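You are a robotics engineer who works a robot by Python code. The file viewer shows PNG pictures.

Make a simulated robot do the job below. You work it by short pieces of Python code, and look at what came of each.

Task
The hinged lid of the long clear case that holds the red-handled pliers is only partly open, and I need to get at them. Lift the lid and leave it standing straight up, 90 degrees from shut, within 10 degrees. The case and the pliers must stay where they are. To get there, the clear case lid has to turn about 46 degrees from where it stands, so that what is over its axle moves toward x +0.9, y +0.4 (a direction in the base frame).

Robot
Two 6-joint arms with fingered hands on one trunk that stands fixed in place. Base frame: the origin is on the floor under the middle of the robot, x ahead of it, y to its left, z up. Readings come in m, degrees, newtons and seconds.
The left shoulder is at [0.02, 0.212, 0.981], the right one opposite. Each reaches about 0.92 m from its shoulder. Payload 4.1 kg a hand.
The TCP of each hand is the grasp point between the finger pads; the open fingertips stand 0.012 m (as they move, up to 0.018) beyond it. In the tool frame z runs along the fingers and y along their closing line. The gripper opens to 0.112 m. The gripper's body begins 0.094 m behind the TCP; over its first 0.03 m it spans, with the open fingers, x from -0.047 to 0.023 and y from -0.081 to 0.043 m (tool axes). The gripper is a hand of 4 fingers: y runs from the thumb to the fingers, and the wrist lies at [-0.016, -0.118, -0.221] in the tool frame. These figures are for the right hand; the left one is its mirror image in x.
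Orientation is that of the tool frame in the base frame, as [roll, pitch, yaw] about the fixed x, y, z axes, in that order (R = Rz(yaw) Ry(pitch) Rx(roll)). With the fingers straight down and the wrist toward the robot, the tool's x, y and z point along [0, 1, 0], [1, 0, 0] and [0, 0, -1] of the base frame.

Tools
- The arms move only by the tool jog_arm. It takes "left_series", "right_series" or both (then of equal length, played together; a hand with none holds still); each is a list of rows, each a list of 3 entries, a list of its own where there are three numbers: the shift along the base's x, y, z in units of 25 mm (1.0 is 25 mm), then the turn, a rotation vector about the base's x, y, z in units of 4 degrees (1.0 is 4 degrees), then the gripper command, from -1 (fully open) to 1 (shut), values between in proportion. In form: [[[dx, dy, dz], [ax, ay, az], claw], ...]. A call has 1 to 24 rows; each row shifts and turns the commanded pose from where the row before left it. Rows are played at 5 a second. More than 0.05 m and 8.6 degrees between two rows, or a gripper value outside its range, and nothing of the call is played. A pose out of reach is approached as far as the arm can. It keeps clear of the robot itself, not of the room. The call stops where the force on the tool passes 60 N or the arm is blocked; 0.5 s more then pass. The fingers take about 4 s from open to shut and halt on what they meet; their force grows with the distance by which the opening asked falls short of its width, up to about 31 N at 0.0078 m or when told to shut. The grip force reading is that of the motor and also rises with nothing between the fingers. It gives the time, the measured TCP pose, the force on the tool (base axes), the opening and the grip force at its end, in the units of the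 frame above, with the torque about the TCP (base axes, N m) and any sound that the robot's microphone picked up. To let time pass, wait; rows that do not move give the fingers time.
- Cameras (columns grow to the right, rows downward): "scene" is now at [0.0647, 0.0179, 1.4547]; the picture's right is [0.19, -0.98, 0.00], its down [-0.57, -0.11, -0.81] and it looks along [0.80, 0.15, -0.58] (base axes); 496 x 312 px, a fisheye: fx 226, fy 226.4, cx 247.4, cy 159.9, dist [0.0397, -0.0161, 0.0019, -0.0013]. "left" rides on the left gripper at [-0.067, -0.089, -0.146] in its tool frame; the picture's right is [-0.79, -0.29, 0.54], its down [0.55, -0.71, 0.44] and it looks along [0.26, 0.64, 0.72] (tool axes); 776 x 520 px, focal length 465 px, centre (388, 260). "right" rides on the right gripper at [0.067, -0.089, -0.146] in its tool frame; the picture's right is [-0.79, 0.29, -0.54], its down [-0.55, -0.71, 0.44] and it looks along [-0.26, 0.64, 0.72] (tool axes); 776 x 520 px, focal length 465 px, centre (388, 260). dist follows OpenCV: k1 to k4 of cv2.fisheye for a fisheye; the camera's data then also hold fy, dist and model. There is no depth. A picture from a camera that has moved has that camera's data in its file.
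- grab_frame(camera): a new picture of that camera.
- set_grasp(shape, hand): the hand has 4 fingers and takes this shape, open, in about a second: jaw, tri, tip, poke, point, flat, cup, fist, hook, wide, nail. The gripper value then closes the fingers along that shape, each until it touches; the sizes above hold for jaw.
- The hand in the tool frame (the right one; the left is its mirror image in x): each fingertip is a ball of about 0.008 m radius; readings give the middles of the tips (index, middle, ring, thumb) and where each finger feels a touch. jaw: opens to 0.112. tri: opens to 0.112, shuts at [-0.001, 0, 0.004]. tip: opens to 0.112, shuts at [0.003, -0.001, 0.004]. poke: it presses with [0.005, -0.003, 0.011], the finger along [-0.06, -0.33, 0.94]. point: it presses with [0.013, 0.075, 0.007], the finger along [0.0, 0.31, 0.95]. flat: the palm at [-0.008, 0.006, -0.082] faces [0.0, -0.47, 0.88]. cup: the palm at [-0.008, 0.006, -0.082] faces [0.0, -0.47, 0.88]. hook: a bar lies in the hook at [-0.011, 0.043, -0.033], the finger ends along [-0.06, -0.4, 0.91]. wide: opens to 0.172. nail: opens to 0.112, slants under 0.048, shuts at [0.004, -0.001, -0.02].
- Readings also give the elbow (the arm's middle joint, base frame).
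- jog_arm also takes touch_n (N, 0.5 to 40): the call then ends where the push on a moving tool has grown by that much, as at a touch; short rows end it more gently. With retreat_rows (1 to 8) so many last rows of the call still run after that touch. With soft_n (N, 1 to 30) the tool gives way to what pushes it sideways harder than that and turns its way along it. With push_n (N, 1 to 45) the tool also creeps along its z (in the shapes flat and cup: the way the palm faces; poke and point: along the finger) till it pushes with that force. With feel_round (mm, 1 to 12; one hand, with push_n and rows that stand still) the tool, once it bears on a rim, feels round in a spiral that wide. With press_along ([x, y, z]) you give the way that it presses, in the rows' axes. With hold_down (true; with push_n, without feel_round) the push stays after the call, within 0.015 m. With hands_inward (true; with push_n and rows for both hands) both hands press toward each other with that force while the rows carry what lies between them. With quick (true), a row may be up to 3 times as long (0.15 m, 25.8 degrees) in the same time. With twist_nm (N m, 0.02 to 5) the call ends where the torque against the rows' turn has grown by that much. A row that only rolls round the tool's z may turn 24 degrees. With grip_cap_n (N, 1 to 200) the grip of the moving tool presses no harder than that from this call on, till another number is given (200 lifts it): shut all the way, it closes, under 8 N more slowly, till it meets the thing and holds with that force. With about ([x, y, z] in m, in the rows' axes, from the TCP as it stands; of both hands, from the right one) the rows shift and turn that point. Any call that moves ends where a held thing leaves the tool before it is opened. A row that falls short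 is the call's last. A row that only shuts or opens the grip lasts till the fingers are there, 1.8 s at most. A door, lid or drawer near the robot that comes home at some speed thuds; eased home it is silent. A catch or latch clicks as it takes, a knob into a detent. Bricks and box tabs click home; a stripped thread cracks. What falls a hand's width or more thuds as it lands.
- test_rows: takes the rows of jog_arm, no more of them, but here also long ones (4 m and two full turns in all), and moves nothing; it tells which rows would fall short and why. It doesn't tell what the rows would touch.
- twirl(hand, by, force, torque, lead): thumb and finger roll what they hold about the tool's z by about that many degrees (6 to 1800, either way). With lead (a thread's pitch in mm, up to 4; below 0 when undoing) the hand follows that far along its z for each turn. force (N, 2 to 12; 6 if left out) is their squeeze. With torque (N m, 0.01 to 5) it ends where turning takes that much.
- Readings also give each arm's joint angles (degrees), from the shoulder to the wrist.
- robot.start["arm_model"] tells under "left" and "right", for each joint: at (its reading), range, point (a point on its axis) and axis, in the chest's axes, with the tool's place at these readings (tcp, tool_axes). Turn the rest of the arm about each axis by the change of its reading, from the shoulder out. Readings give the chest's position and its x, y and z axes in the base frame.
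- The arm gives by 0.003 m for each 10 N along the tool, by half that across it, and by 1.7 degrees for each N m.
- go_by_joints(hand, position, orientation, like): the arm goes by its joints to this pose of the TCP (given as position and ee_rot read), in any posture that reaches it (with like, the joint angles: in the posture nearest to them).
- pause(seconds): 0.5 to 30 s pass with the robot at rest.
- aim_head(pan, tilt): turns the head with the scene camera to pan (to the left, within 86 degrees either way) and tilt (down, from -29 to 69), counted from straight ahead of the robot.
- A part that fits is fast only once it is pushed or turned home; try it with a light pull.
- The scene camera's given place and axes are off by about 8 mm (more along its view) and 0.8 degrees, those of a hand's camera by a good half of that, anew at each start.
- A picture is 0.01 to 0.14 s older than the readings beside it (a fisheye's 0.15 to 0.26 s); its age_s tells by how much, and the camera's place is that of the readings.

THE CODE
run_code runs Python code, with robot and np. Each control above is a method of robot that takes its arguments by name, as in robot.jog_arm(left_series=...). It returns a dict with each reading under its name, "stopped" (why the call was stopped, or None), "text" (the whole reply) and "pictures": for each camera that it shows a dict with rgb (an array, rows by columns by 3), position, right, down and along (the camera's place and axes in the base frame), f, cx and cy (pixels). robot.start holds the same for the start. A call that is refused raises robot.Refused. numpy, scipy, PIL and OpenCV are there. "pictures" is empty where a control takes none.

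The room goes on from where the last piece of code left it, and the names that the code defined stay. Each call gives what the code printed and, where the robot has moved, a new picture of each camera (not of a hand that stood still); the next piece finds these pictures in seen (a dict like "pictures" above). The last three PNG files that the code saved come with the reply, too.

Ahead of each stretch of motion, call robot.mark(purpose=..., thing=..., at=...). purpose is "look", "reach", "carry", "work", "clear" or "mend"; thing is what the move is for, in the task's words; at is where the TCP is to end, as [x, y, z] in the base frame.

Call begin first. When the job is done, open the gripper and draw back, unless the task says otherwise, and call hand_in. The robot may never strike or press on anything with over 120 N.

Request:
begin()

```text
The code runs in /workdir/runs/start0.
t: 0.0
left_position: [0.3826, 0.3591, 1.0219]
left_ee_rot: [-179.9, 0.1, 111.8]
left_wrist_force: [-0.9, 0.7, -0.4]
left_moment: [0.0, 0.04, 0.0]
left_opening: 0.1116
left_grasp_force: 0.1
left_shape: jaw
left_fingertips: [[-0.0122, 0.0632, 0.0039], [0.0107, 0.0641, 0.0039], [0.0339, 0.064, -0.0008], [-0.0001, -0.064, 0.0014]]
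left_joint angles: [-1.4, -11.4, 0.0, 136.4, -64.4, 33.4, 66.1]
left_elbow: [-0.0189, 0.3402, 1.3295]
right_position: [0.5202, -0.0007, 1.0329]
right_ee_rot: [179.9, 0.0, 111.8]
right_wrist_force: [0.0, -0.3, 0.8]
right_moment: [0.0, 0.0, 0.03]
right_opening: 0.1114
right_grasp_force: 0.0
right_shape: jaw
right_fingertips: [[0.0117, 0.0625, 0.0045], [-0.0114, 0.0652, 0.0039], [-0.0338, 0.0636, 0.0], [-0.001, -0.0636, 0.002]]
right_joint angles: [-36.4, 25.2, 0.0, 104.3, -45.6, 32.4, 43.8]
right_elbow: [0.1726, -0.2146, 1.3225]
chest position: [-0.0006, -0.0005, 0.9804]
chest axes: [[1.0, 0.0, 0.0], [0.0, 1.0, 0.0], [0.0, 0.0, 1.0]]
head pan, tilt: [10.7, 35.4]
at 0 s; pictures: scene, right, left
```

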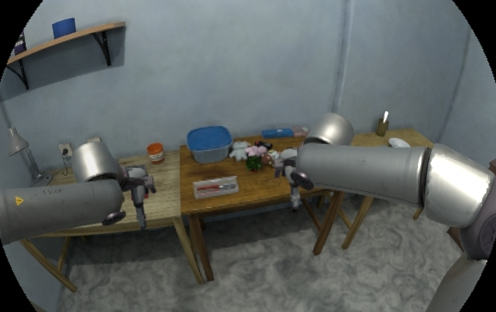

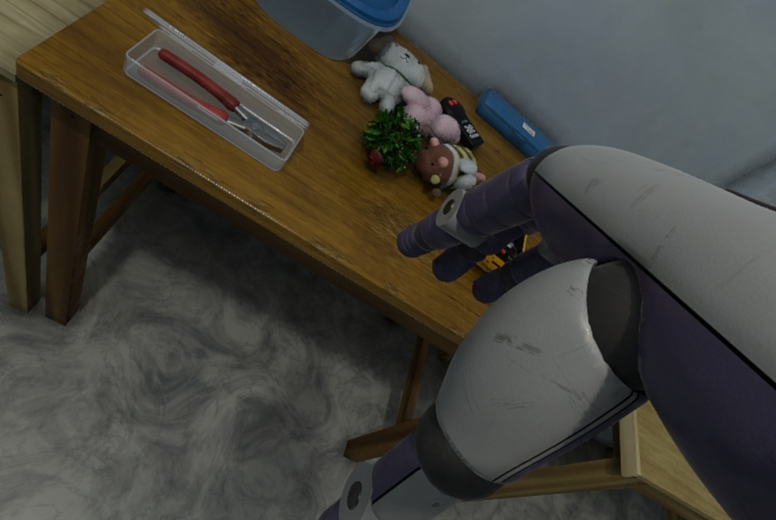

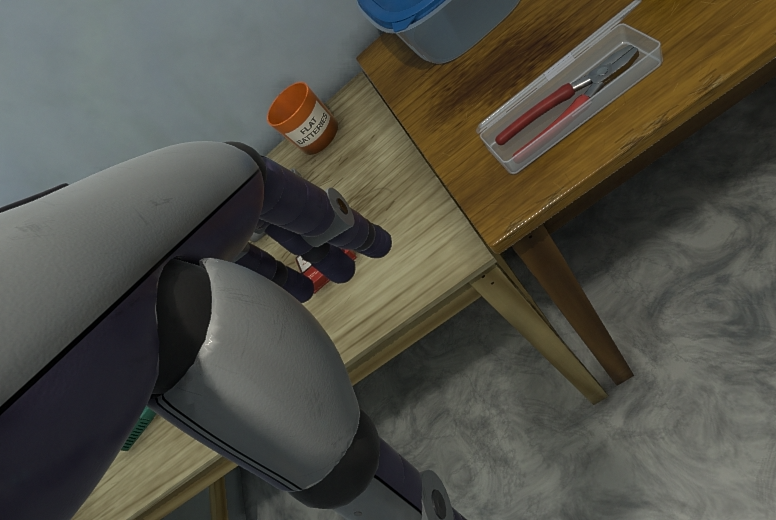

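```python
from PIL import Image
import numpy as np
P=robot.start['pictures']
for k,v in P.items():
    print(k,{a:(b if a!='rgb' else b.shape) for a,b in v.items()})
def crop(p,box,s,name):
    im=Image.fromarray(p['rgb']).crop(box)
    im=im.resize((im.width*s,im.height*s),Image.BICUBIC); im.save(name)
crop(P['right'],(110,0,330,180),6,'r.png')
crop(P['left'],(460,0,680,180),6,'l.png')
crop(P['scene'],(170,120,290,220),10,'s.png')
print(robot.start['arm_model'])
```

```text
scene {'position': array([0.0647, 0.0179, 1.4547]), 'right': array([ 0.1862, -0.9825,  0.    ]), 'down': array([-0.5698, -0.108 , -0.8146]), 'along': array([ 0.8004,  0.1517, -0.58  ]), 'f': 226.0, 'cx': 247.4, 'cy': 159.9, 'fy': 226.4, 'dist': array([ 0.0397, -0.0161,  0.0019, -0.0013]), 'model': 'fisheye', 'age_s': 0.217, 'rgb': (312, 496, 3)}
right {'position': array([0.412 , 0.0303, 1.179 ]), 'right': array([ 0.5595, -0.6299,  0.5387]), 'down': array([-0.4559, -0.7767, -0.4347]), 'along': array([ 0.6922, -0.0023, -0.7217]), 'f': 465.1, 'cx': 388.0, 'cy': 260.0, 'age_s': 0.02, 'rgb': (520, 776, 3)}
left {'position': array([0.3237, 0.2648, 1.1692]), 'right': array([ 0.0272, -0.8428, -0.5376]), 'down': array([-0.8649,  0.2497, -0.4353]), 'along': array([ 0.5012,  0.4769, -0.7221]), 'f': 465.1, 'cx': 388.0, 'cy': 260.0, 'age_s': 0.021, 'rgb': (520, 776, 3)}
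{'left': {'at': [-1.39, -11.42, 0.0, 136.41, -64.38, 33.45, 66.05], 'range': [[-129.0, 129.0], [-84.0, 118.0], [0.0, 0.0], [2.0, 147.0], [-164.0, 164.0], [-115.0, 115.0], [-172.0, 172.0]], 'point': [[0.02, 0.1566, -0.1514], [0.02, 0.2119, 0.0], [-0.0021, 0.25, 0.1026], [-0.0181, 0.3404, 0.3492], [0.0763, 0.3307, 0.3295], [0.2657, 0.3302, 0.2624], [0.3048, 0.3458, 0.2065]], 'axis': [[0.0, 0.3429, 0.9394], [0.0243, 0.9391, -0.3428], [0.0, 0.0, 0.0], [0.0243, 0.9391, -0.3428], [-0.819, 0.2153, 0.5318], [0.5274, 0.6476, 0.55], [-0.5588, -0.2232, 0.7987]], 'slides': [False, False, False, False, False, False, False], 'tcp': [0.3816, 0.3587, 0.041], 'tool_axes': [[-0.3708, 0.9287, 0.0001], [0.9287, 0.3708, -0.0001], [-0.0001, 0.0001, -1.0]]}, 'right': {'at': [-36.37, 25.22, 0.0, 104.32, -45.57, 32.43, 43.81], 'range': [[-129.0, 129.0], [-84.0, 118.0], [0.0, 0.0], [2.0, 147.0], [-164.0, 164.0], [-115.0, 115.0], [-172.0, 172.0]], 'point': [[0.02, -0.1566, -0.1514], [0.02, -0.2119, 0.0], [0.0583, -0.2201, 0.1046], [0.1742, -0.2155, 0.3407], [0.2486, -0.154, 0.3321], [0.416, -0.0594, 0.2739], [0.4552, -0.0437, 0.218]], 'axis': [[0.0, 0.3429, -0.9394], [-0.593, 0.7564, 0.2761], [0.0, 0.0, 0.0], [-0.593, 0.7564, 0.2761], [0.621, 0.6479, -0.4412], [-0.7811, 0.4652, -0.4165], [0.5588, 0.2233, -0.7987]], 'slides': [False, False, False, False, False, False, False], 'tcp': [0.5197, -0.0002, 0.0526], 'tool_axes': [[-0.3709, 0.9287, 0.0001], [0.9287, 0.3709, -0.0001], [-0.0001, 0.0001, -1.0]]}}
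at 0 s; pictures: r.png, l.png, s.png
```

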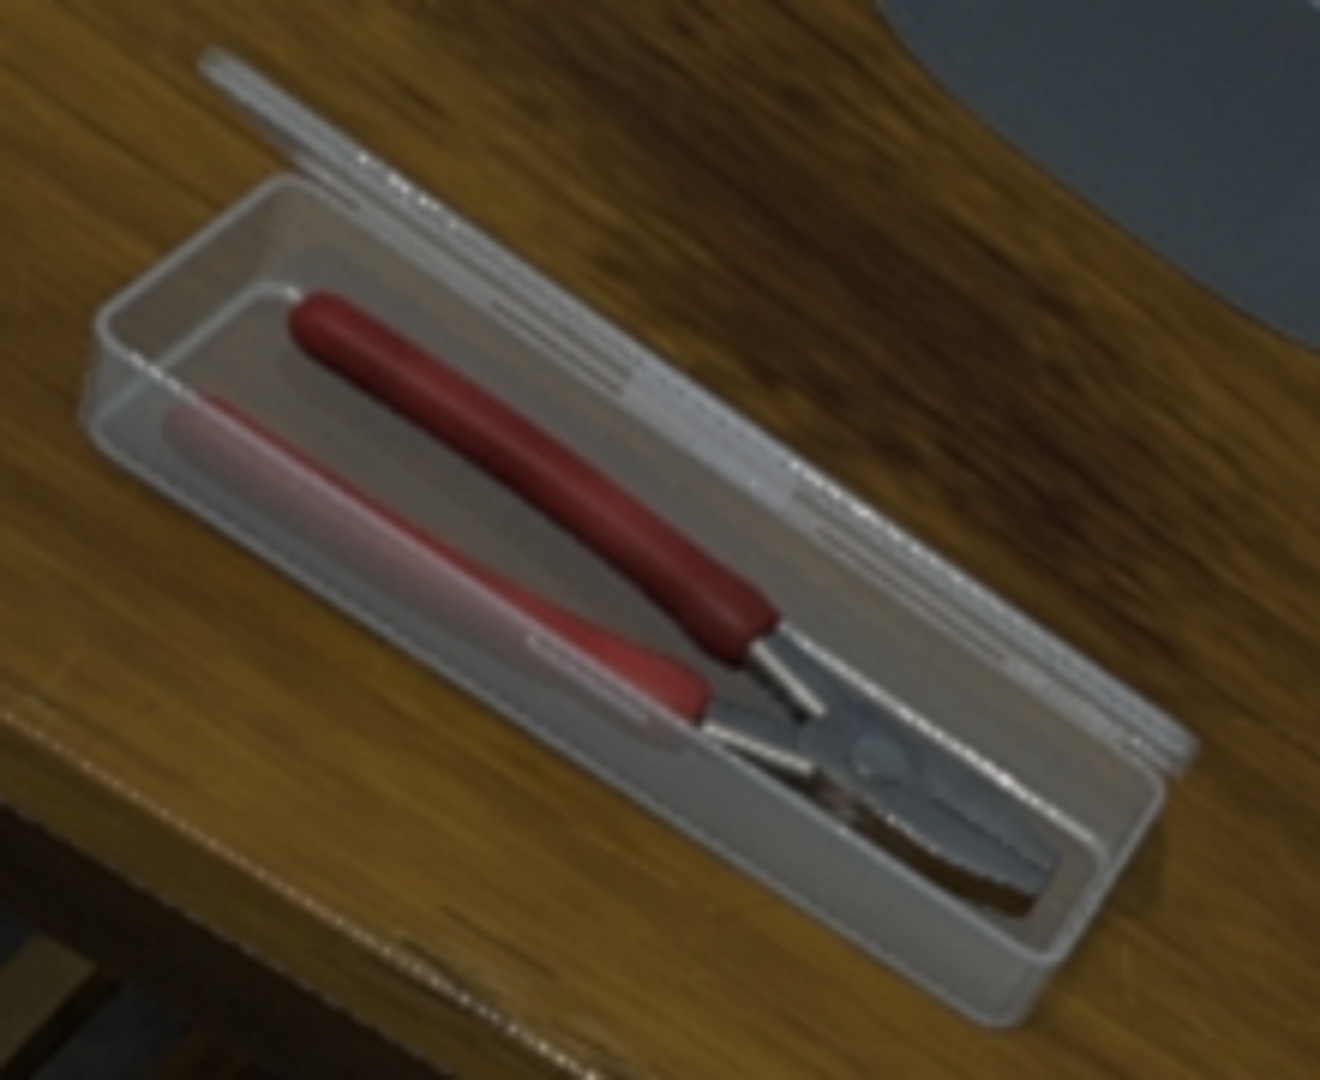

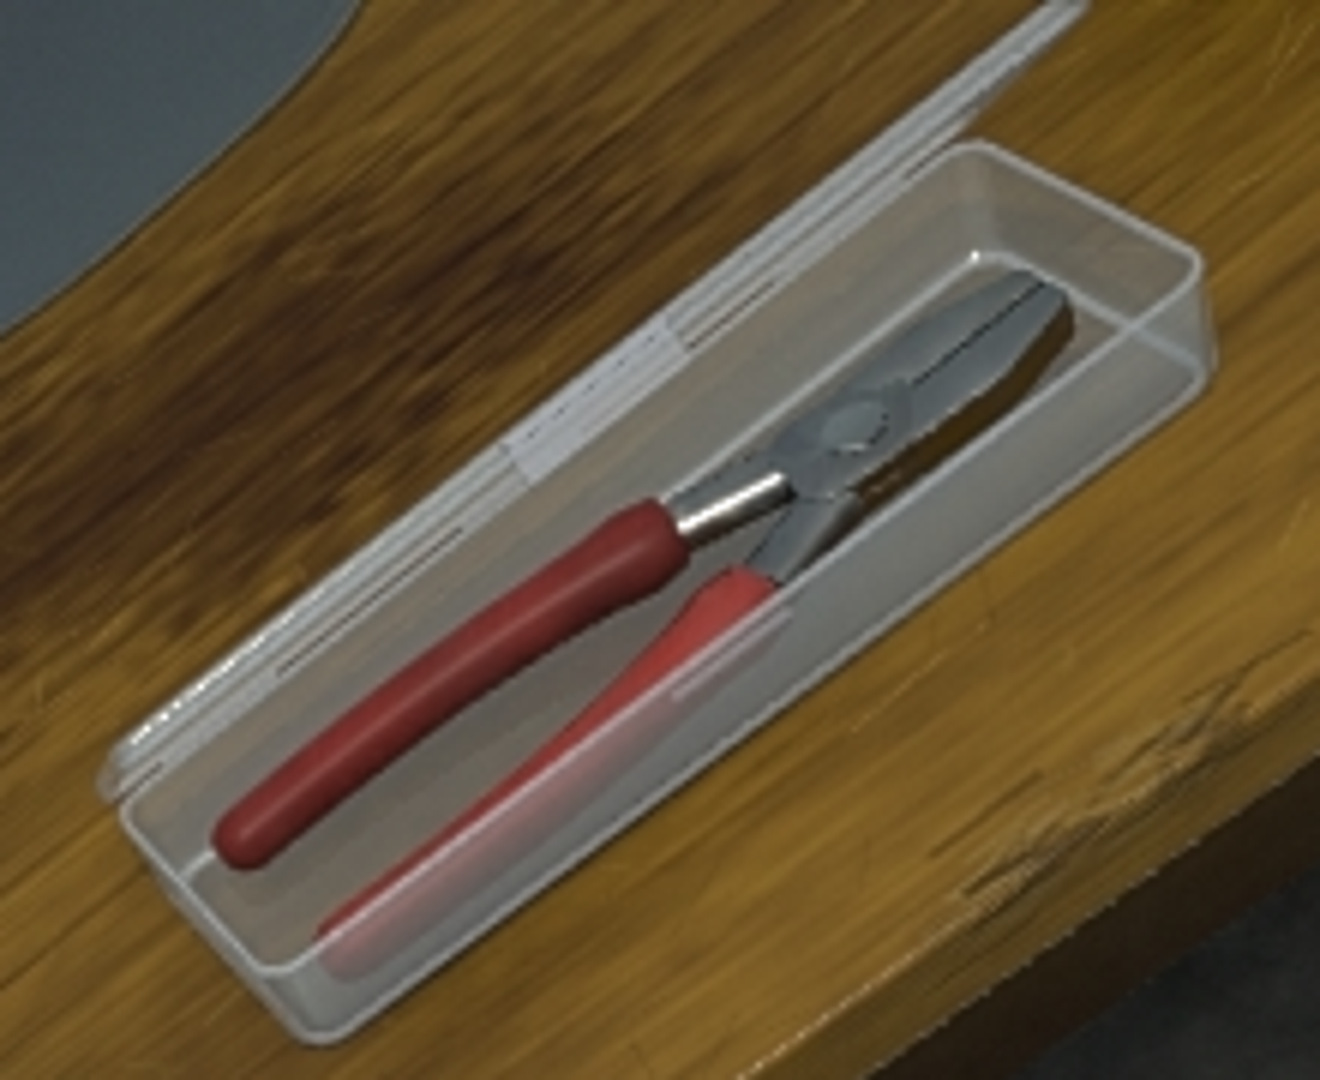

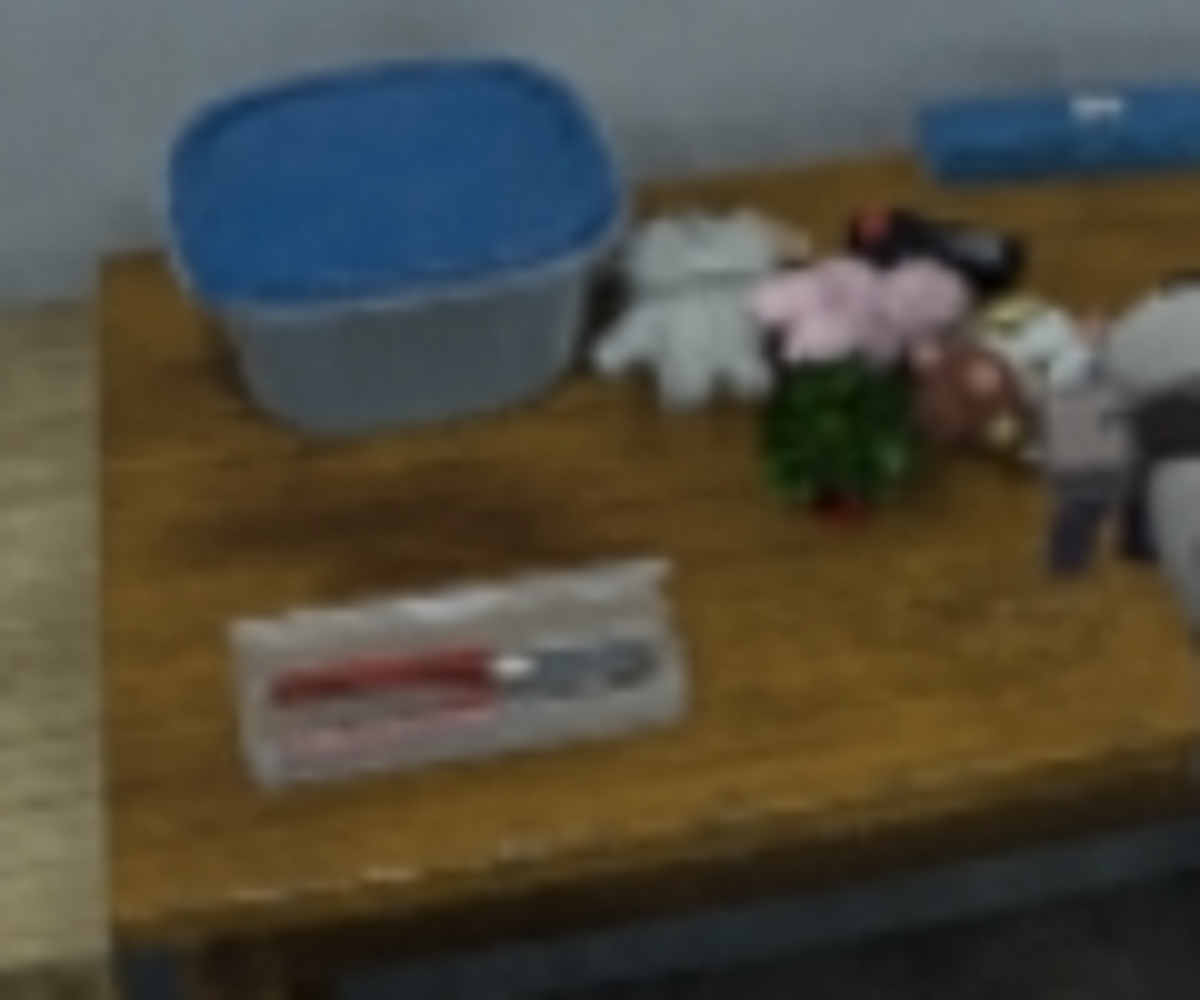

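```python
import cv2
np.set_printoptions(precision=4,suppress=True)
def ray(p,u,v):
    if p.get('model')=='fisheye':
        K=np.array([[p['f'],0,p['cx']],[0,p['fy'],p['cy']],[0,0,1]])
        x,y=cv2.fisheye.undistortPoints(np.array([[[u,v]]],float),K,np.array(p['dist']))[0,0]
    else:
        x,y=(u-p['cx'])/p['f'],(v-p['cy'])/p['f']
    d=p['right']*x+p['down']*y+p['along']
    return np.array(p['position']),d/np.linalg.norm(d)
def proj(p,X):
    X=np.atleast_2d(X)-p['position']
    c=np.stack([X@p['right'],X@p['down'],X@p['along']],1)
    if p.get('model')=='fisheye':
        K=np.array([[p['f'],0,p['cx']],[0,p['fy'],p['cy']],[0,0,1]])
        return cv2.fisheye.projectPoints(c[None],np.zeros(3),np.zeros(3),K,np.array(p['dist']))[0][0]
    return np.stack([p['cx']+p['f']*c[:,0]/c[:,2],p['cy']+p['f']*c[:,1]/c[:,2]],1)
def tri(rays):
    A=np.zeros((3,3));b=np.zeros(3)
    for o,d in rays:
        M=np.eye(3)-np.outer(d,d);A+=M;b+=M@o
    X=np.linalg.solve(A,b)
    return X,[np.linalg.norm(np.cross(X-o,d)) for o,d in rays]
F={'FL':((100,325),(268,975)),'FR':((1040,960),(1197,265)),'BL':((285,178),(125,815)),'BR':((1160,790),(975,145)),
'piv':((880,755),(858,422)),'tabL':((633,370),(503,447)),'tabR':((800,470),(668,320)),'tabLb':((622,400),(527,487)),'tabRb':((785,510),(688,355)),
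'ridL':((530,637),(675,697)),'ridR':((650,718),(790,612)),'botL':((90,435),(320,1042)),'botR':((995,1025),(1212,375)),'lidL':((205,58),(112,755)),'lidR':((1195,740),(1080,-5))}
X={}
for k,(r,l) in F.items():
    X[k],e=tri([ray(P['right'],110+r[0]/6,r[1]/6),ray(P['left'],460+l[0]/6,l[1]/6)])
    print(k,X[k],np.array(e),(proj(P['scene'],X[k])[0]-[170,120])*10)
```

```text
FL [0.7034 0.3824 0.7535] [0.0043 0.0043] [232.6756 779.5656]
FR [0.781  0.2007 0.7581] [0.0032 0.0032] [670.7122 711.3973]
BL [0.7582 0.4075 0.7548] [0.0042 0.0042] [224.6044 687.481 ]
BR [0.8395 0.2255 0.7561] [0.0038 0.0038] [646.8252 623.4686]
piv [0.7903 0.258  0.7476] [0.0042 0.0042] [553.9528 697.6694]
tabL [0.7523 0.3128 0.807 ] [0.0023 0.0023] [401.8571 638.8606]
tabR [0.7637 0.2821 0.8103] [0.0038 0.0038] [475.8148 625.2537]
tabLb [0.7503 0.3116 0.7997] [0.0036 0.0036] [404.7251 654.5696]
tabRb [0.7626 0.2808 0.802 ] [0.0035 0.0035] [479.5285 641.6354]
ridL [0.7346 0.3001 0.7534] [0.0045 0.0045] [429.288  759.1931]
ridR [0.7458 0.2779 0.752 ] [0.0046 0.0046] [484.5513 751.3004]
botL [0.704  0.3806 0.7281] [0.0039 0.0039] [245.5362 819.2716]
botR [0.7807 0.2013 0.7334] [0.0041 0.0041] [670.861  751.0663]
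lidL [0.7232 0.3921 0.8026] [0.003 0.003] [211.3808 664.9953]
lidR [0.8036 0.2087 0.806 ] [0.0046 0.0046] [661.216  595.6101]
at 0 s; pictures: none, as the robot has not moved
```

```python
from scipy.spatial.transform import Rotation as Rot
from PIL import ImageDraw
S=robot.start
def RR(e): return Rot.from_euler('xyz',e,degrees=True).as_matrix()
def overlay(p,box,s,name,pts=(),lines=(),circ=()):
    im=Image.fromarray(p['rgb']).crop(box)
    im=im.resize((im.width*s,im.height*s),Image.BICUBIC); d=ImageDraw.Draw(im)
    T=lambda X:(proj(p,X)-np.array(box[:2]))*s
    for X_ in pts:
        u,v=T(X_)[0]; d.ellipse([u-3,v-3,u+3,v+3],fill=(0,255,0))
    for L in lines:
        d.line([tuple(q) for q in T(np.array(L))],fill=(0,255,0),width=1)
    for X_,r in circ:
        u,v=T(X_)[0]; rr=r*p['f']/((X_-p['position'])@p['along'])*s
        d.ellipse([u-rr,v-rr,u+rr,v+rr],outline=(255,255,0))
    im.save(name)
for h,box in (('left',(260,170,420,330)),('right',(380,170,540,330))):
    R=RR(S[h+'_ee_rot']); tips=[np.array(S[h+'_position'])+R@np.array(t) for t in S[h+'_fingertips']]
    overlay(P[h],box,6,h+'_t.png',circ=[(t,0.008) for t in tips[:3]])
def onz(p,u,v,z):
    o,d=ray(p,u,v); return o+d*(z-o[2])/d[2]
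print('table corner',tri([ray(P['right'],17,62),ray(P['left'],495,249)]))
print('edge',onz(P['left'],776,58,0.728),onz(P['right'],330,250,0.728))
print('tub',onz(P['left'],440,63,0.728),onz(P['right'],340,60,0.728))
print('plant',onz(P['right'],376,165,0.728))
```

```text
table corner (array([0.6114, 0.4148, 0.7259]), [np.float64(0.006657740794701901), np.float64(0.006657740794701771)])
edge [0.728  0.1144 0.728 ] [0.7778 0.0841 0.728 ]
tub [0.9662 0.4692 0.728 ] [1.0464 0.3334 0.728 ]
plant [0.9495 0.1506 0.728 ]
at 0 s; pictures: left_t.png, right_t.png
```

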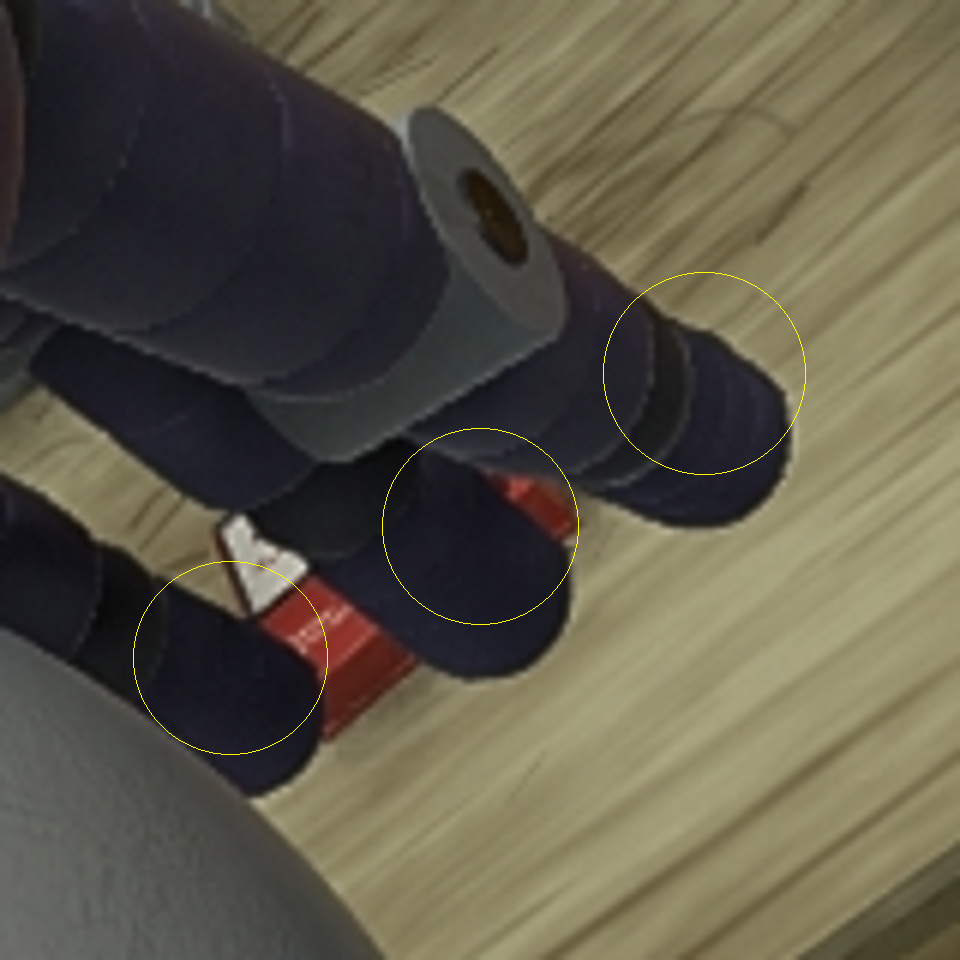

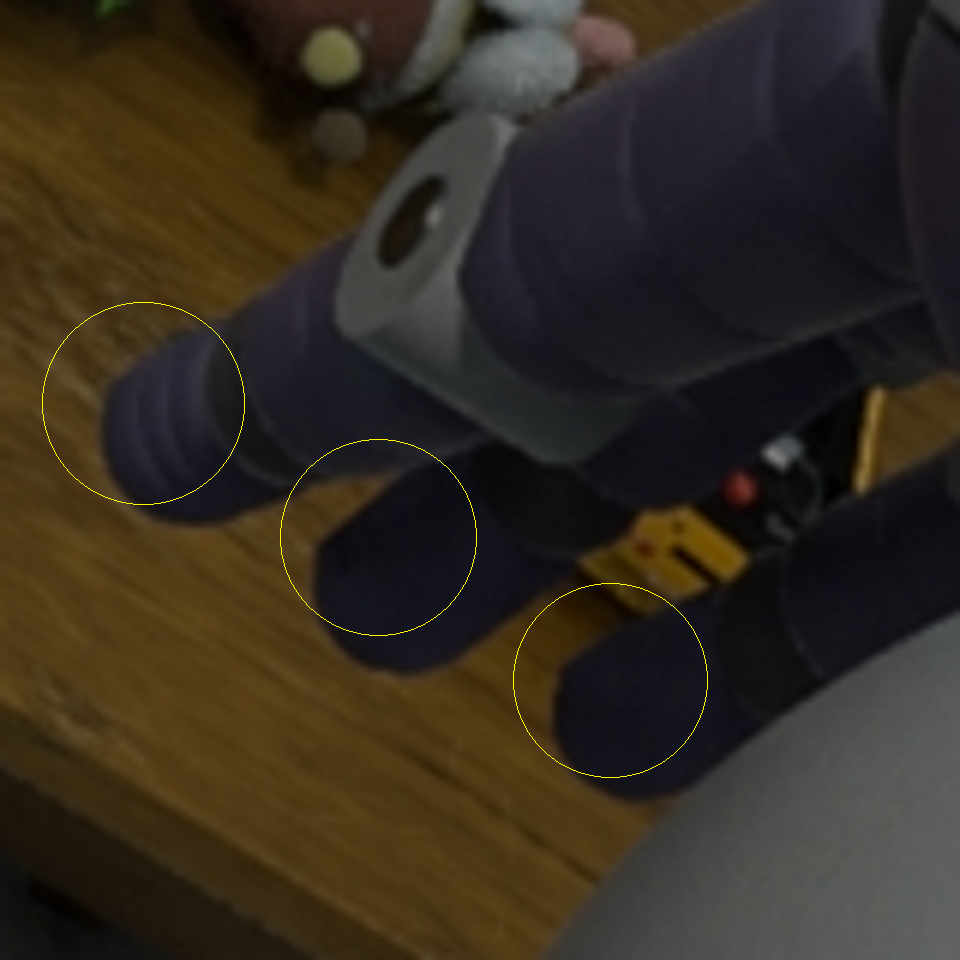

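```python
yaw=np.radians(23.6)
n=np.array([np.cos(yaw),np.sin(yaw),0]); a=np.array([-np.sin(yaw),np.cos(yaw),0]); Z=np.array([0,0,1.])
H=np.array([0.801,0.318,0.757])
def Rtool(phi):
    c,s=np.cos(np.radians(phi)),np.sin(np.radians(phi))
    return np.stack([a,n*c+Z*s,n*s-Z*c],1)
tip_t=np.array([-0.013,0.0725,-0.0006])
pre=H-0.10*n+0.065*Z+0.03*a
tcp_pre=pre-Rtool(35)@tip_t
print(tcp_pre)
robot.mark(purpose='reach',thing='clear case lid',at=[float(x) for x in tcp_pre])
r=robot.set_grasp(shape='point',hand='left')
print(r['text'])
```

```text
[0.638  0.2937 0.7799]
t: 1.6
left_position: [0.3825, 0.359, 1.022]
left_ee_rot: [-179.9, 0.1, 111.8]
left_wrist_force: [-1.4, 0.2, -0.7]
left_moment: [-0.02, -0.01, 0.0]
left_opening: 0.0004
left_grasp_force: 0.1
left_shape: point
left_fingertips: [[-0.0127, 0.077, -0.003], [0.0102, -0.0236, -0.0452], [0.0265, -0.0261, -0.047], [-0.0198, 0.0364, -0.03]]
left_joint angles: [-1.4, -11.4, 0.0, 136.4, -64.4, 33.5, 66.1]
left_elbow: [-0.0189, 0.3402, 1.3295]
right_position: [0.5201, -0.0007, 1.0329]
right_ee_rot: [179.9, 0.0, 111.8]
right_wrist_force: [0.2, 0.0, -0.1]
right_moment: [-0.02, 0.01, 0.02]
right_opening: 0.1114
right_grasp_force: 0.0
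right_shape: jaw
right_fingertips: [[0.0117, 0.0625, 0.0045], [-0.0114, 0.0652, 0.0039], [-0.0338, 0.0636, 0.0], [-0.001, -0.0636, 0.002]]
right_joint angles: [-36.4, 25.2, 0.0, 104.3, -45.6, 32.4, 43.8]
right_elbow: [0.1726, -0.2146, 1.3225]
chest position: [-0.0006, -0.0005, 0.9804]
chest axes: [[1.0, 0.0, 0.0], [0.0, 1.0, 0.0], [0.0, 0.0, 1.0]]
head pan, tilt: [10.7, 35.4]
at 2 s; pictures: scene, left
```

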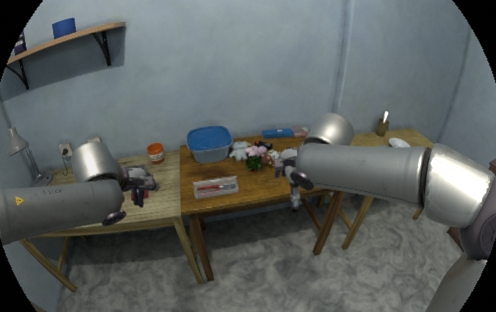

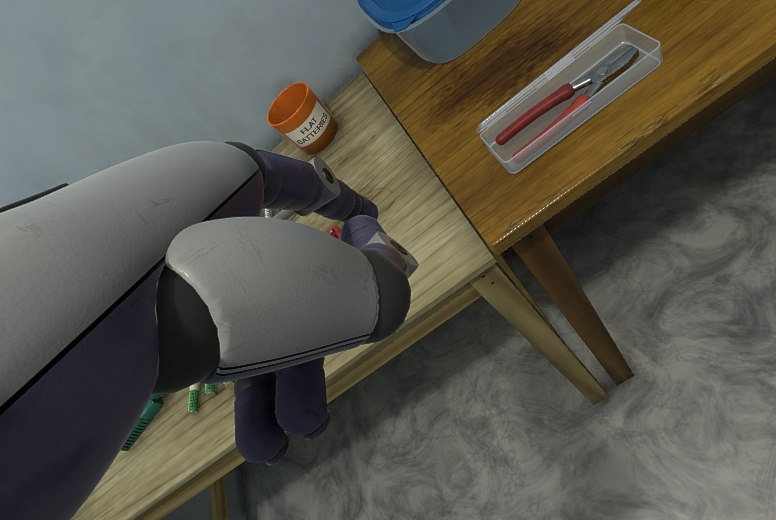

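```python
tip_t=np.array([-0.0127,0.075,-0.002])
cmd_p=np.array(r['left_position']); cmd_R=RR(r['left_ee_rot'])
def rows_from(poses,p0,R0,claw=-1):
    rows=[]
    for p,R in poses:
        rows.append([[float(x) for x in (p-p0)/0.025],[float(x) for x in Rot.from_matrix(R@R0.T).as_rotvec(degrees=True)/4],claw])
        p0,R0=p,R
    return rows
def smooth(t): return 0.5-0.5*np.cos(np.pi*t)
pre=H-0.10*n+0.062*Z+0.03*a
Rg=Rtool(35); tcp_pre=pre-Rg@tip_t
rv=Rot.from_matrix(Rg@cmd_R.T).as_rotvec()
N=16
poses=[(cmd_p+(tcp_pre-cmd_p)*smooth(i/N),Rot.from_rotvec(rv*smooth(i/N)).as_matrix()@cmd_R) for i in range(1,N+1)]
rows=rows_from(poses,cmd_p,cmd_R)
ext=[(H+dn*n+dz*Z+0.03*a-Rg@tip_t,Rg) for dn,dz in ((-0.055,0.028),(-0.03,0.045),(-0.005,0.05))]
t=robot.test_rows(left_series=rows_from(poses+ext,cmd_p,cmd_R))
print(t['text'])
```

```text
left hand would fall short: row 17, 18 (row 17: joint 4 at its end (1 is at the shoulder); short by 0.039 m and 1.0 degrees; another posture of the arm reaches the last pose)
left fingertips at the last pose, as now bent (base frame): [[0.784, 0.343, 0.808], [0.677, 0.322, 0.785], [0.668, 0.336, 0.786], [0.742, 0.317, 0.807]]
at 2 s; pictures: scene
```

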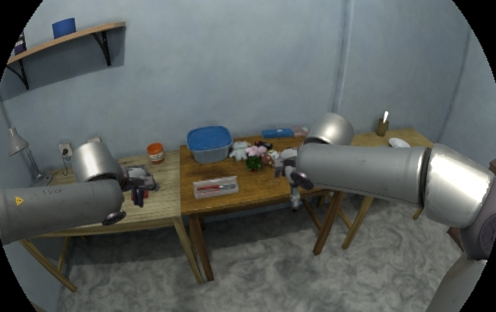

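```python
from scipy.optimize import least_squares
M=S['arm_model']['left']; chest=np.array(S['chest position'])
q0=np.array(M['at']); rng=np.array(M['range'])
def fk(q,pts=False):
    R=np.eye(3);t=np.zeros(3);out=[]
    for i in range(7):
        p=np.array(M['point'][i]);ax=np.array(M['axis'][i])
        out.append(R@p+t+chest)
        if np.linalg.norm(ax)<0.5: continue
        Ri=Rot.from_rotvec(ax/np.linalg.norm(ax)*np.radians(q[i]-q0[i])).as_matrix()
        t=t+R@(p-Ri@p); R=R@Ri
    res=(R@np.array(M['tcp'])+t+chest, R@np.array(M['tool_axes']).T)
    return res+(np.array(out),) if pts else res
idx=[0,1,3,4,5,6]
def ik(p,R,qi):
    def f(x):
        q=np.zeros(7);q[idx]=x
        pp,RRr=fk(q)
        return np.r_[pp-p,0.3*Rot.from_matrix(RRr@R.T).as_rotvec()]
    s=least_squares(f,qi[idx],method='lm'); q=np.zeros(7);q[idx]=s.x
    return q,np.linalg.norm(s.fun)
q=q0.copy()
for p,R in poses+ext:
    q,e=ik(p,R,q); print(p,q.round(1),round(e,4),fk(q,True)[2][3],fk(q,True)[2][5])
```

```text
[0.3849 0.3584 1.0196] [ -0.9 -10.8   0.  136.4 -65.6  32.7  67.1] 0.0 [-0.015   0.3397  1.3301] [0.2681 0.3298 1.2405]
[0.3922 0.3565 1.0126] [  0.4  -9.8   0.  137.9 -71.4  30.5  72.4] 0.0 [-0.0081  0.3392  1.3309] [0.2718 0.3263 1.2313]
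[0.4039 0.3534 1.0011] [  3.   -7.9   0.  139.9 -82.3  27.4  82.3] 0.0 [0.0042 0.3389 1.3317] [0.2779 0.3207 1.2163]
[0.4198 0.3493 0.9857] [  6.9  -5.    0.  141.6 -99.7  24.7  97.5] 0.0 [0.0229 0.3401 1.3316] [0.2864 0.3132 1.1959]
[0.4391 0.3443 0.967 ] [  11.1   -0.9    0.   142.2 -120.4   24.6  115.8] 0.0 [0.0492 0.3447 1.3286] [0.2969 0.3041 1.1705]
[0.4611 0.3386 0.9456] [  13.5    4.4    0.   141.6 -137.4   28.4  131.3] 0.0 [0.0827 0.3521 1.3212] [0.3093 0.2939 1.1411]
[0.4849 0.3324 0.9223] [  14.5   10.8    0.   140.8 -148.3   35.   142. ] 0.0 [0.1215 0.3592 1.3085] [0.3232 0.283  1.1085]
[0.5098 0.326  0.8982] [  14.6   17.8    0.   139.5 -154.9   42.9  148.8] 0.0 [0.1629 0.3644 1.2901] [0.3382 0.2718 1.074 ]
[0.5346 0.3195 0.874 ] [  14.6   25.     0.   137.6 -158.8   50.8  153.1] 0.0 [0.2034 0.3668 1.2666] [0.3538 0.2609 1.0388]
[0.5585 0.3133 0.8508] [  14.4   31.9    0.   135.  -161.3   58.   155.9] 0.0 [0.2399 0.3664 1.2397] [0.3694 0.2506 1.0044]
[0.5805 0.3076 0.8294] [  14.3   38.3    0.   131.8 -162.9   63.8  157.7] 0.0 [0.2705 0.3639 1.212 ] [0.3844 0.2413 0.9723]
[0.5997 0.3026 0.8106] [  14.1   43.7    0.   128.4 -164.    68.3  158.8] 0.0 [0.2944 0.3601 1.1858] [0.3979 0.2334 0.9438]
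[0.6156 0.2985 0.7952] [  14.1   48.1    0.   125.1 -164.7   71.5  159.4] 0.0 [0.3118 0.3561 1.1633] [0.4093 0.227  0.9202]
[0.6273 0.2955 0.7838] [  14.    51.4    0.   122.4 -165.2   73.5  159.7] 0.0 [0.3235 0.3526 1.1461] [0.418  0.2223 0.9025]
[0.6346 0.2936 0.7767] [  14.    53.3    0.   120.7 -165.5   74.7  159.9] 0.0 [0.3302 0.3503 1.1353] [0.4235 0.2194 0.8916]
[0.637  0.293  0.7743] [  14.    54.     0.   120.1 -165.6   75.   159.9] 0.0 [0.3324 0.3495 1.1317] [0.4253 0.2185 0.8879]
[0.6783 0.311  0.7403] [  16.3   60.1    0.   107.9 -167.6   69.1  158.8] 0.0 [0.3465 0.3541 1.0923] [0.4665 0.2365 0.8539]
[0.7012 0.321  0.7573] [  15.9   58.9    0.   103.4 -166.6   63.5  157.3] 0.0 [0.344  0.3536 1.1001] [0.4895 0.2465 0.8709]
[0.7241 0.331  0.7623] [  16.    59.7    0.    97.6 -166.1   58.7  156.1] 0.0 [0.3459 0.3532 1.0953] [0.5124 0.2565 0.8759]
at 2 s; pictures: none, as the robot has not moved
```

```python
def Rgoal(phi,dyaw,roll):
    return Rot.from_rotvec(Z*np.radians(dyaw)).as_matrix()@Rot.from_rotvec(n*np.radians(roll)).as_matrix()@Rtool(phi)
def plan(Rg,N=16):
    tp=pre-Rg@tip_t; rv=Rot.from_matrix(Rg@cmd_R.T).as_rotvec()
    poses=[(cmd_p+(tp-cmd_p)*smooth(i/N),Rot.from_rotvec(rv*smooth(i/N)).as_matrix()@cmd_R) for i in range(1,N+1)]
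    ext=[(H+dn*n+dz*Z+0.03*a-Rg@tip_t,Rg) for dn,dz in ((-0.055,0.028),(-0.03,0.045),(-0.005,0.05))]
    return poses,ext
for phi in (25,30,35):
  for dy in (-15,0,10):
    for ro in (-15,0,15):
        poses,ext=plan(Rgoal(phi,dy,ro),8); q=q0.copy(); Q=[]
        for p,R in poses+ext:
            q,e=ik(p,R,q);Q.append(q)
        Q=np.array(Q); mg=np.minimum(Q-rng[:,0],rng[:,1]-Q).min(0)[idx]
        print(phi,dy,ro,Q[-3].round(0),mg.round(0),Q[:,5].min().round())
```

```text
25 -15 -15 [  26.   53.    0.   97. -204.   37.  187.] [103.  64.   7. -47.  73. -25.] 14.0
25 -15 0 [  23.   52.    0.  103. -187.   41.  161.] [106.  65.   7. -23.  69.   9.] 19.0
25 -15 15 [  19.   52.    0.  106. -173.   49.  140.] [110.  65.   7.  -9.  61.  32.] 24.0
25 0 -15 [  19.   54.    0.  107. -173.   51.  174.] [110.  63.   6.  -9.  58.  -2.] 22.0
25 0 0 [  14.   54.    0.  108. -160.   55.  154.] [115.  63.   7.   4.  55.  16.] 26.0
25 0 15 [  10.   55.    0.  108. -149.   60.  137.] [119.  62.   7.  15.  50.  33.] 28.0
25 10 -15 [  12.   56.    0.  108. -157.   59.  172.] [117.  61.   6.   7.  51.  -2.] 25.0
25 10 0 [   8.   57.    0.  108. -144.   61.  153.] [121.  61.   6.  20.  50.  16.] 28.0
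25 10 15 [   4.   59.    0.  105. -133.   65.  135.] [124.  58.   7.  31.  46.  33.] 30.0
30 -15 -15 [  27.   55.    0.   99. -202.   46.  185.] [102.  62.   6. -42.  64. -19.] 15.0
30 -15 0 [  24.   54.    0.  103. -190.   49.  163.] [105.  63.   6. -27.  60.   7.] 20.0
30 -15 15 [  21.   55.    0.  106. -179.   55.  143.] [108.  63.   6. -15.  55.  28.] 24.0
30 0 -15 [  19.   57.    0.  107. -174.   60.  175.] [110.  61.   6. -10.  50.  -3.] 23.0
30 0 0 [  15.   57.    0.  109. -164.   62.  157.] [114.  61.   6.  -0.  48.  14.] 25.0
30 0 15 [  12.   58.    0.  109. -155.   66.  140.] [117.  60.   6.   9.  44.  30.] 27.0
30 10 -15 [  12.   60.    0.  108. -158.   66.  173.] [116.  58.   6.   6.  43.  -3.] 25.0
30 10 0 [   9.   60.    0.  107. -148.   68.  156.] [120.  58.   5.  16.  42.  13.] 27.0
30 10 15 [   5.   61.    0.  106. -139.   71.  139.] [123.  57.   6.  25.  40.  29.] 30.0
35 -15 -15 [  27.   58.    0.  100. -201.   54.  183.] [102.  60.   6. -39.  55. -16.] 17.0
35 -15 0 [  25.   57.    0.  103. -193.   56.  164.] [104.  61.   6. -29.  53.   5.] 21.0
35 -15 15 [  23.   57.    0.  105. -185.   60.  146.] [106.  61.   6. -21.  48.  25.] 23.0
35 0 -15 [  19.   61.    0.  107. -175.   67.  175.] [110.  57.   5. -11.  41.  -4.] 23.0
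35 0 0 [  16.   60.    0.  108. -168.   69.  159.] [113.  58.   5.  -4.  40.  12.] 25.0
35 0 15 [  14.   60.    0.  108. -161.   72.  143.] [115.  58.   5.   3.  37.  27.] 27.0
35 10 -15 [  12.   63.    0.  107. -159.   74.  175.] [116.  55.   5.   5.  36.  -5.] 25.0
35 10 0 [  10.   63.    0.  107. -152.   74.  158.] [119.  55.   5.  12.  35.  11.] 27.0
35 10 15 [   7.   63.    0.  106. -145.   76.  142.] [121.  55.   5.  19.  34.  27.] 29.0
at 2 s; pictures: none, as the robot has not moved
```

```python
Rg=Rgoal(32,9,7); poses,ext=plan(Rg,16)
t=robot.test_rows(left_series=rows_from(poses+ext,cmd_p,cmd_R)); print(t['text'])
if 'fall short:' not in t['text']:
    robot.mark(purpose='reach',thing='clear case lid',at=[float(x) for x in poses[-1][0]])
    r=robot.jog_arm(left_series=rows_from(poses,cmd_p,cmd_R)); cmd_p,cmd_R=poses[-1]
    print(r['text'],cmd_p)
```

```text
every row is in reach
left fingertips at the last pose, as now bent (base frame): [[0.784, 0.343, 0.808], [0.68, 0.307, 0.793], [0.669, 0.319, 0.796], [0.747, 0.311, 0.809]]
t: 5.2
left_position: [0.6347, 0.2859, 0.7775]
left_ee_rot: [148.0, -7.3, 122.7]
left_wrist_force: [-0.2, -0.1, 0.1]
left_moment: [0.02, -0.02, 0.01]
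left_opening: 0.0004
left_grasp_force: 0.1
left_shape: point
left_fingertips: [[-0.0136, 0.0715, 0.0005], [0.0115, -0.0241, -0.0501], [0.0265, -0.0276, -0.057], [-0.0189, 0.0343, -0.0291]]
left_joint angles: [4.9, 54.8, 0.0, 118.8, -144.6, 76.3, 152.1]
left_elbow: [0.344, 0.3016, 1.1432]
right_position: [0.5201, -0.0006, 1.0329]
right_ee_rot: [179.9, 0.0, 111.8]
right_wrist_force: [0.9, 0.7, 0.6]
right_moment: [0.0, -0.02, 0.01]
right_opening: 0.1114
right_grasp_force: 0.0
right_shape: jaw
right_fingertips: [[0.0117, 0.0625, 0.0045], [-0.0114, 0.0652, 0.0039], [-0.0338, 0.0636, 0.0], [-0.001, -0.0636, 0.002]]
right_joint angles: [-36.4, 25.2, 0.0, 104.3, -45.6, 32.4, 43.8]
right_elbow: [0.1726, -0.2146, 1.3225]
left joints allow a turn about the tool's z of: [20.0, -30.0]
chest position: [-0.0006, -0.0005, 0.9804]
chest axes: [[1.0, 0.0, 0.0], [0.0, 1.0, 0.0], [0.0, 0.0, 1.0]]
head pan, tilt: [10.7, 35.4] [0.6352 0.2866 0.7794]
at 5 s; pictures: scene, left
```

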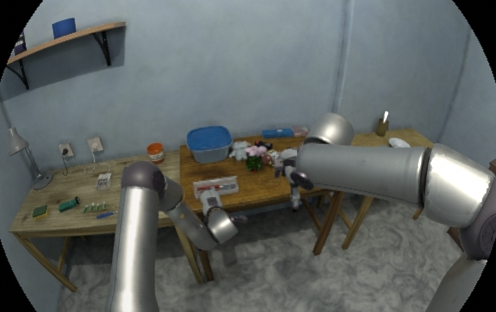

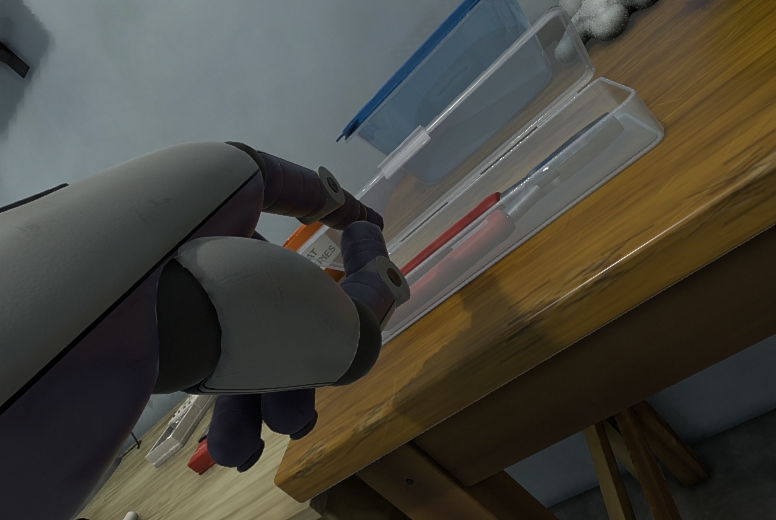

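```python
L1=robot.grab_frame(camera='left')['pictures']['left']; R1=robot.grab_frame(camera='right')['pictures']['right']
r1=r
def tips(r): return [np.array(r['left_position'])+RR(r['left_ee_rot'])@np.array(t) for t in r['left_fingertips']]
print(L1['position'],tips(r))
overlay(L1,(340,0,690,350),4,'l.png',pts=list(X.values()),circ=[(tips(r)[0],0.008)])
overlay(R1,(0,0,330,260),4,'r.png',pts=list(X.values()),circ=[(t,0.008) for t in tips(r)])
crop(L1,(500,0,690,170),7,'l2.png')
```

```text
[0.5472 0.1403 0.8471] [array([0.6958, 0.3034, 0.8129]), array([0.591 , 0.2669, 0.8084]), array([0.5777, 0.2755, 0.8143]), array([0.6593, 0.2729, 0.8176])]
at 5 s; pictures: l.png, r.png, l2.png
```

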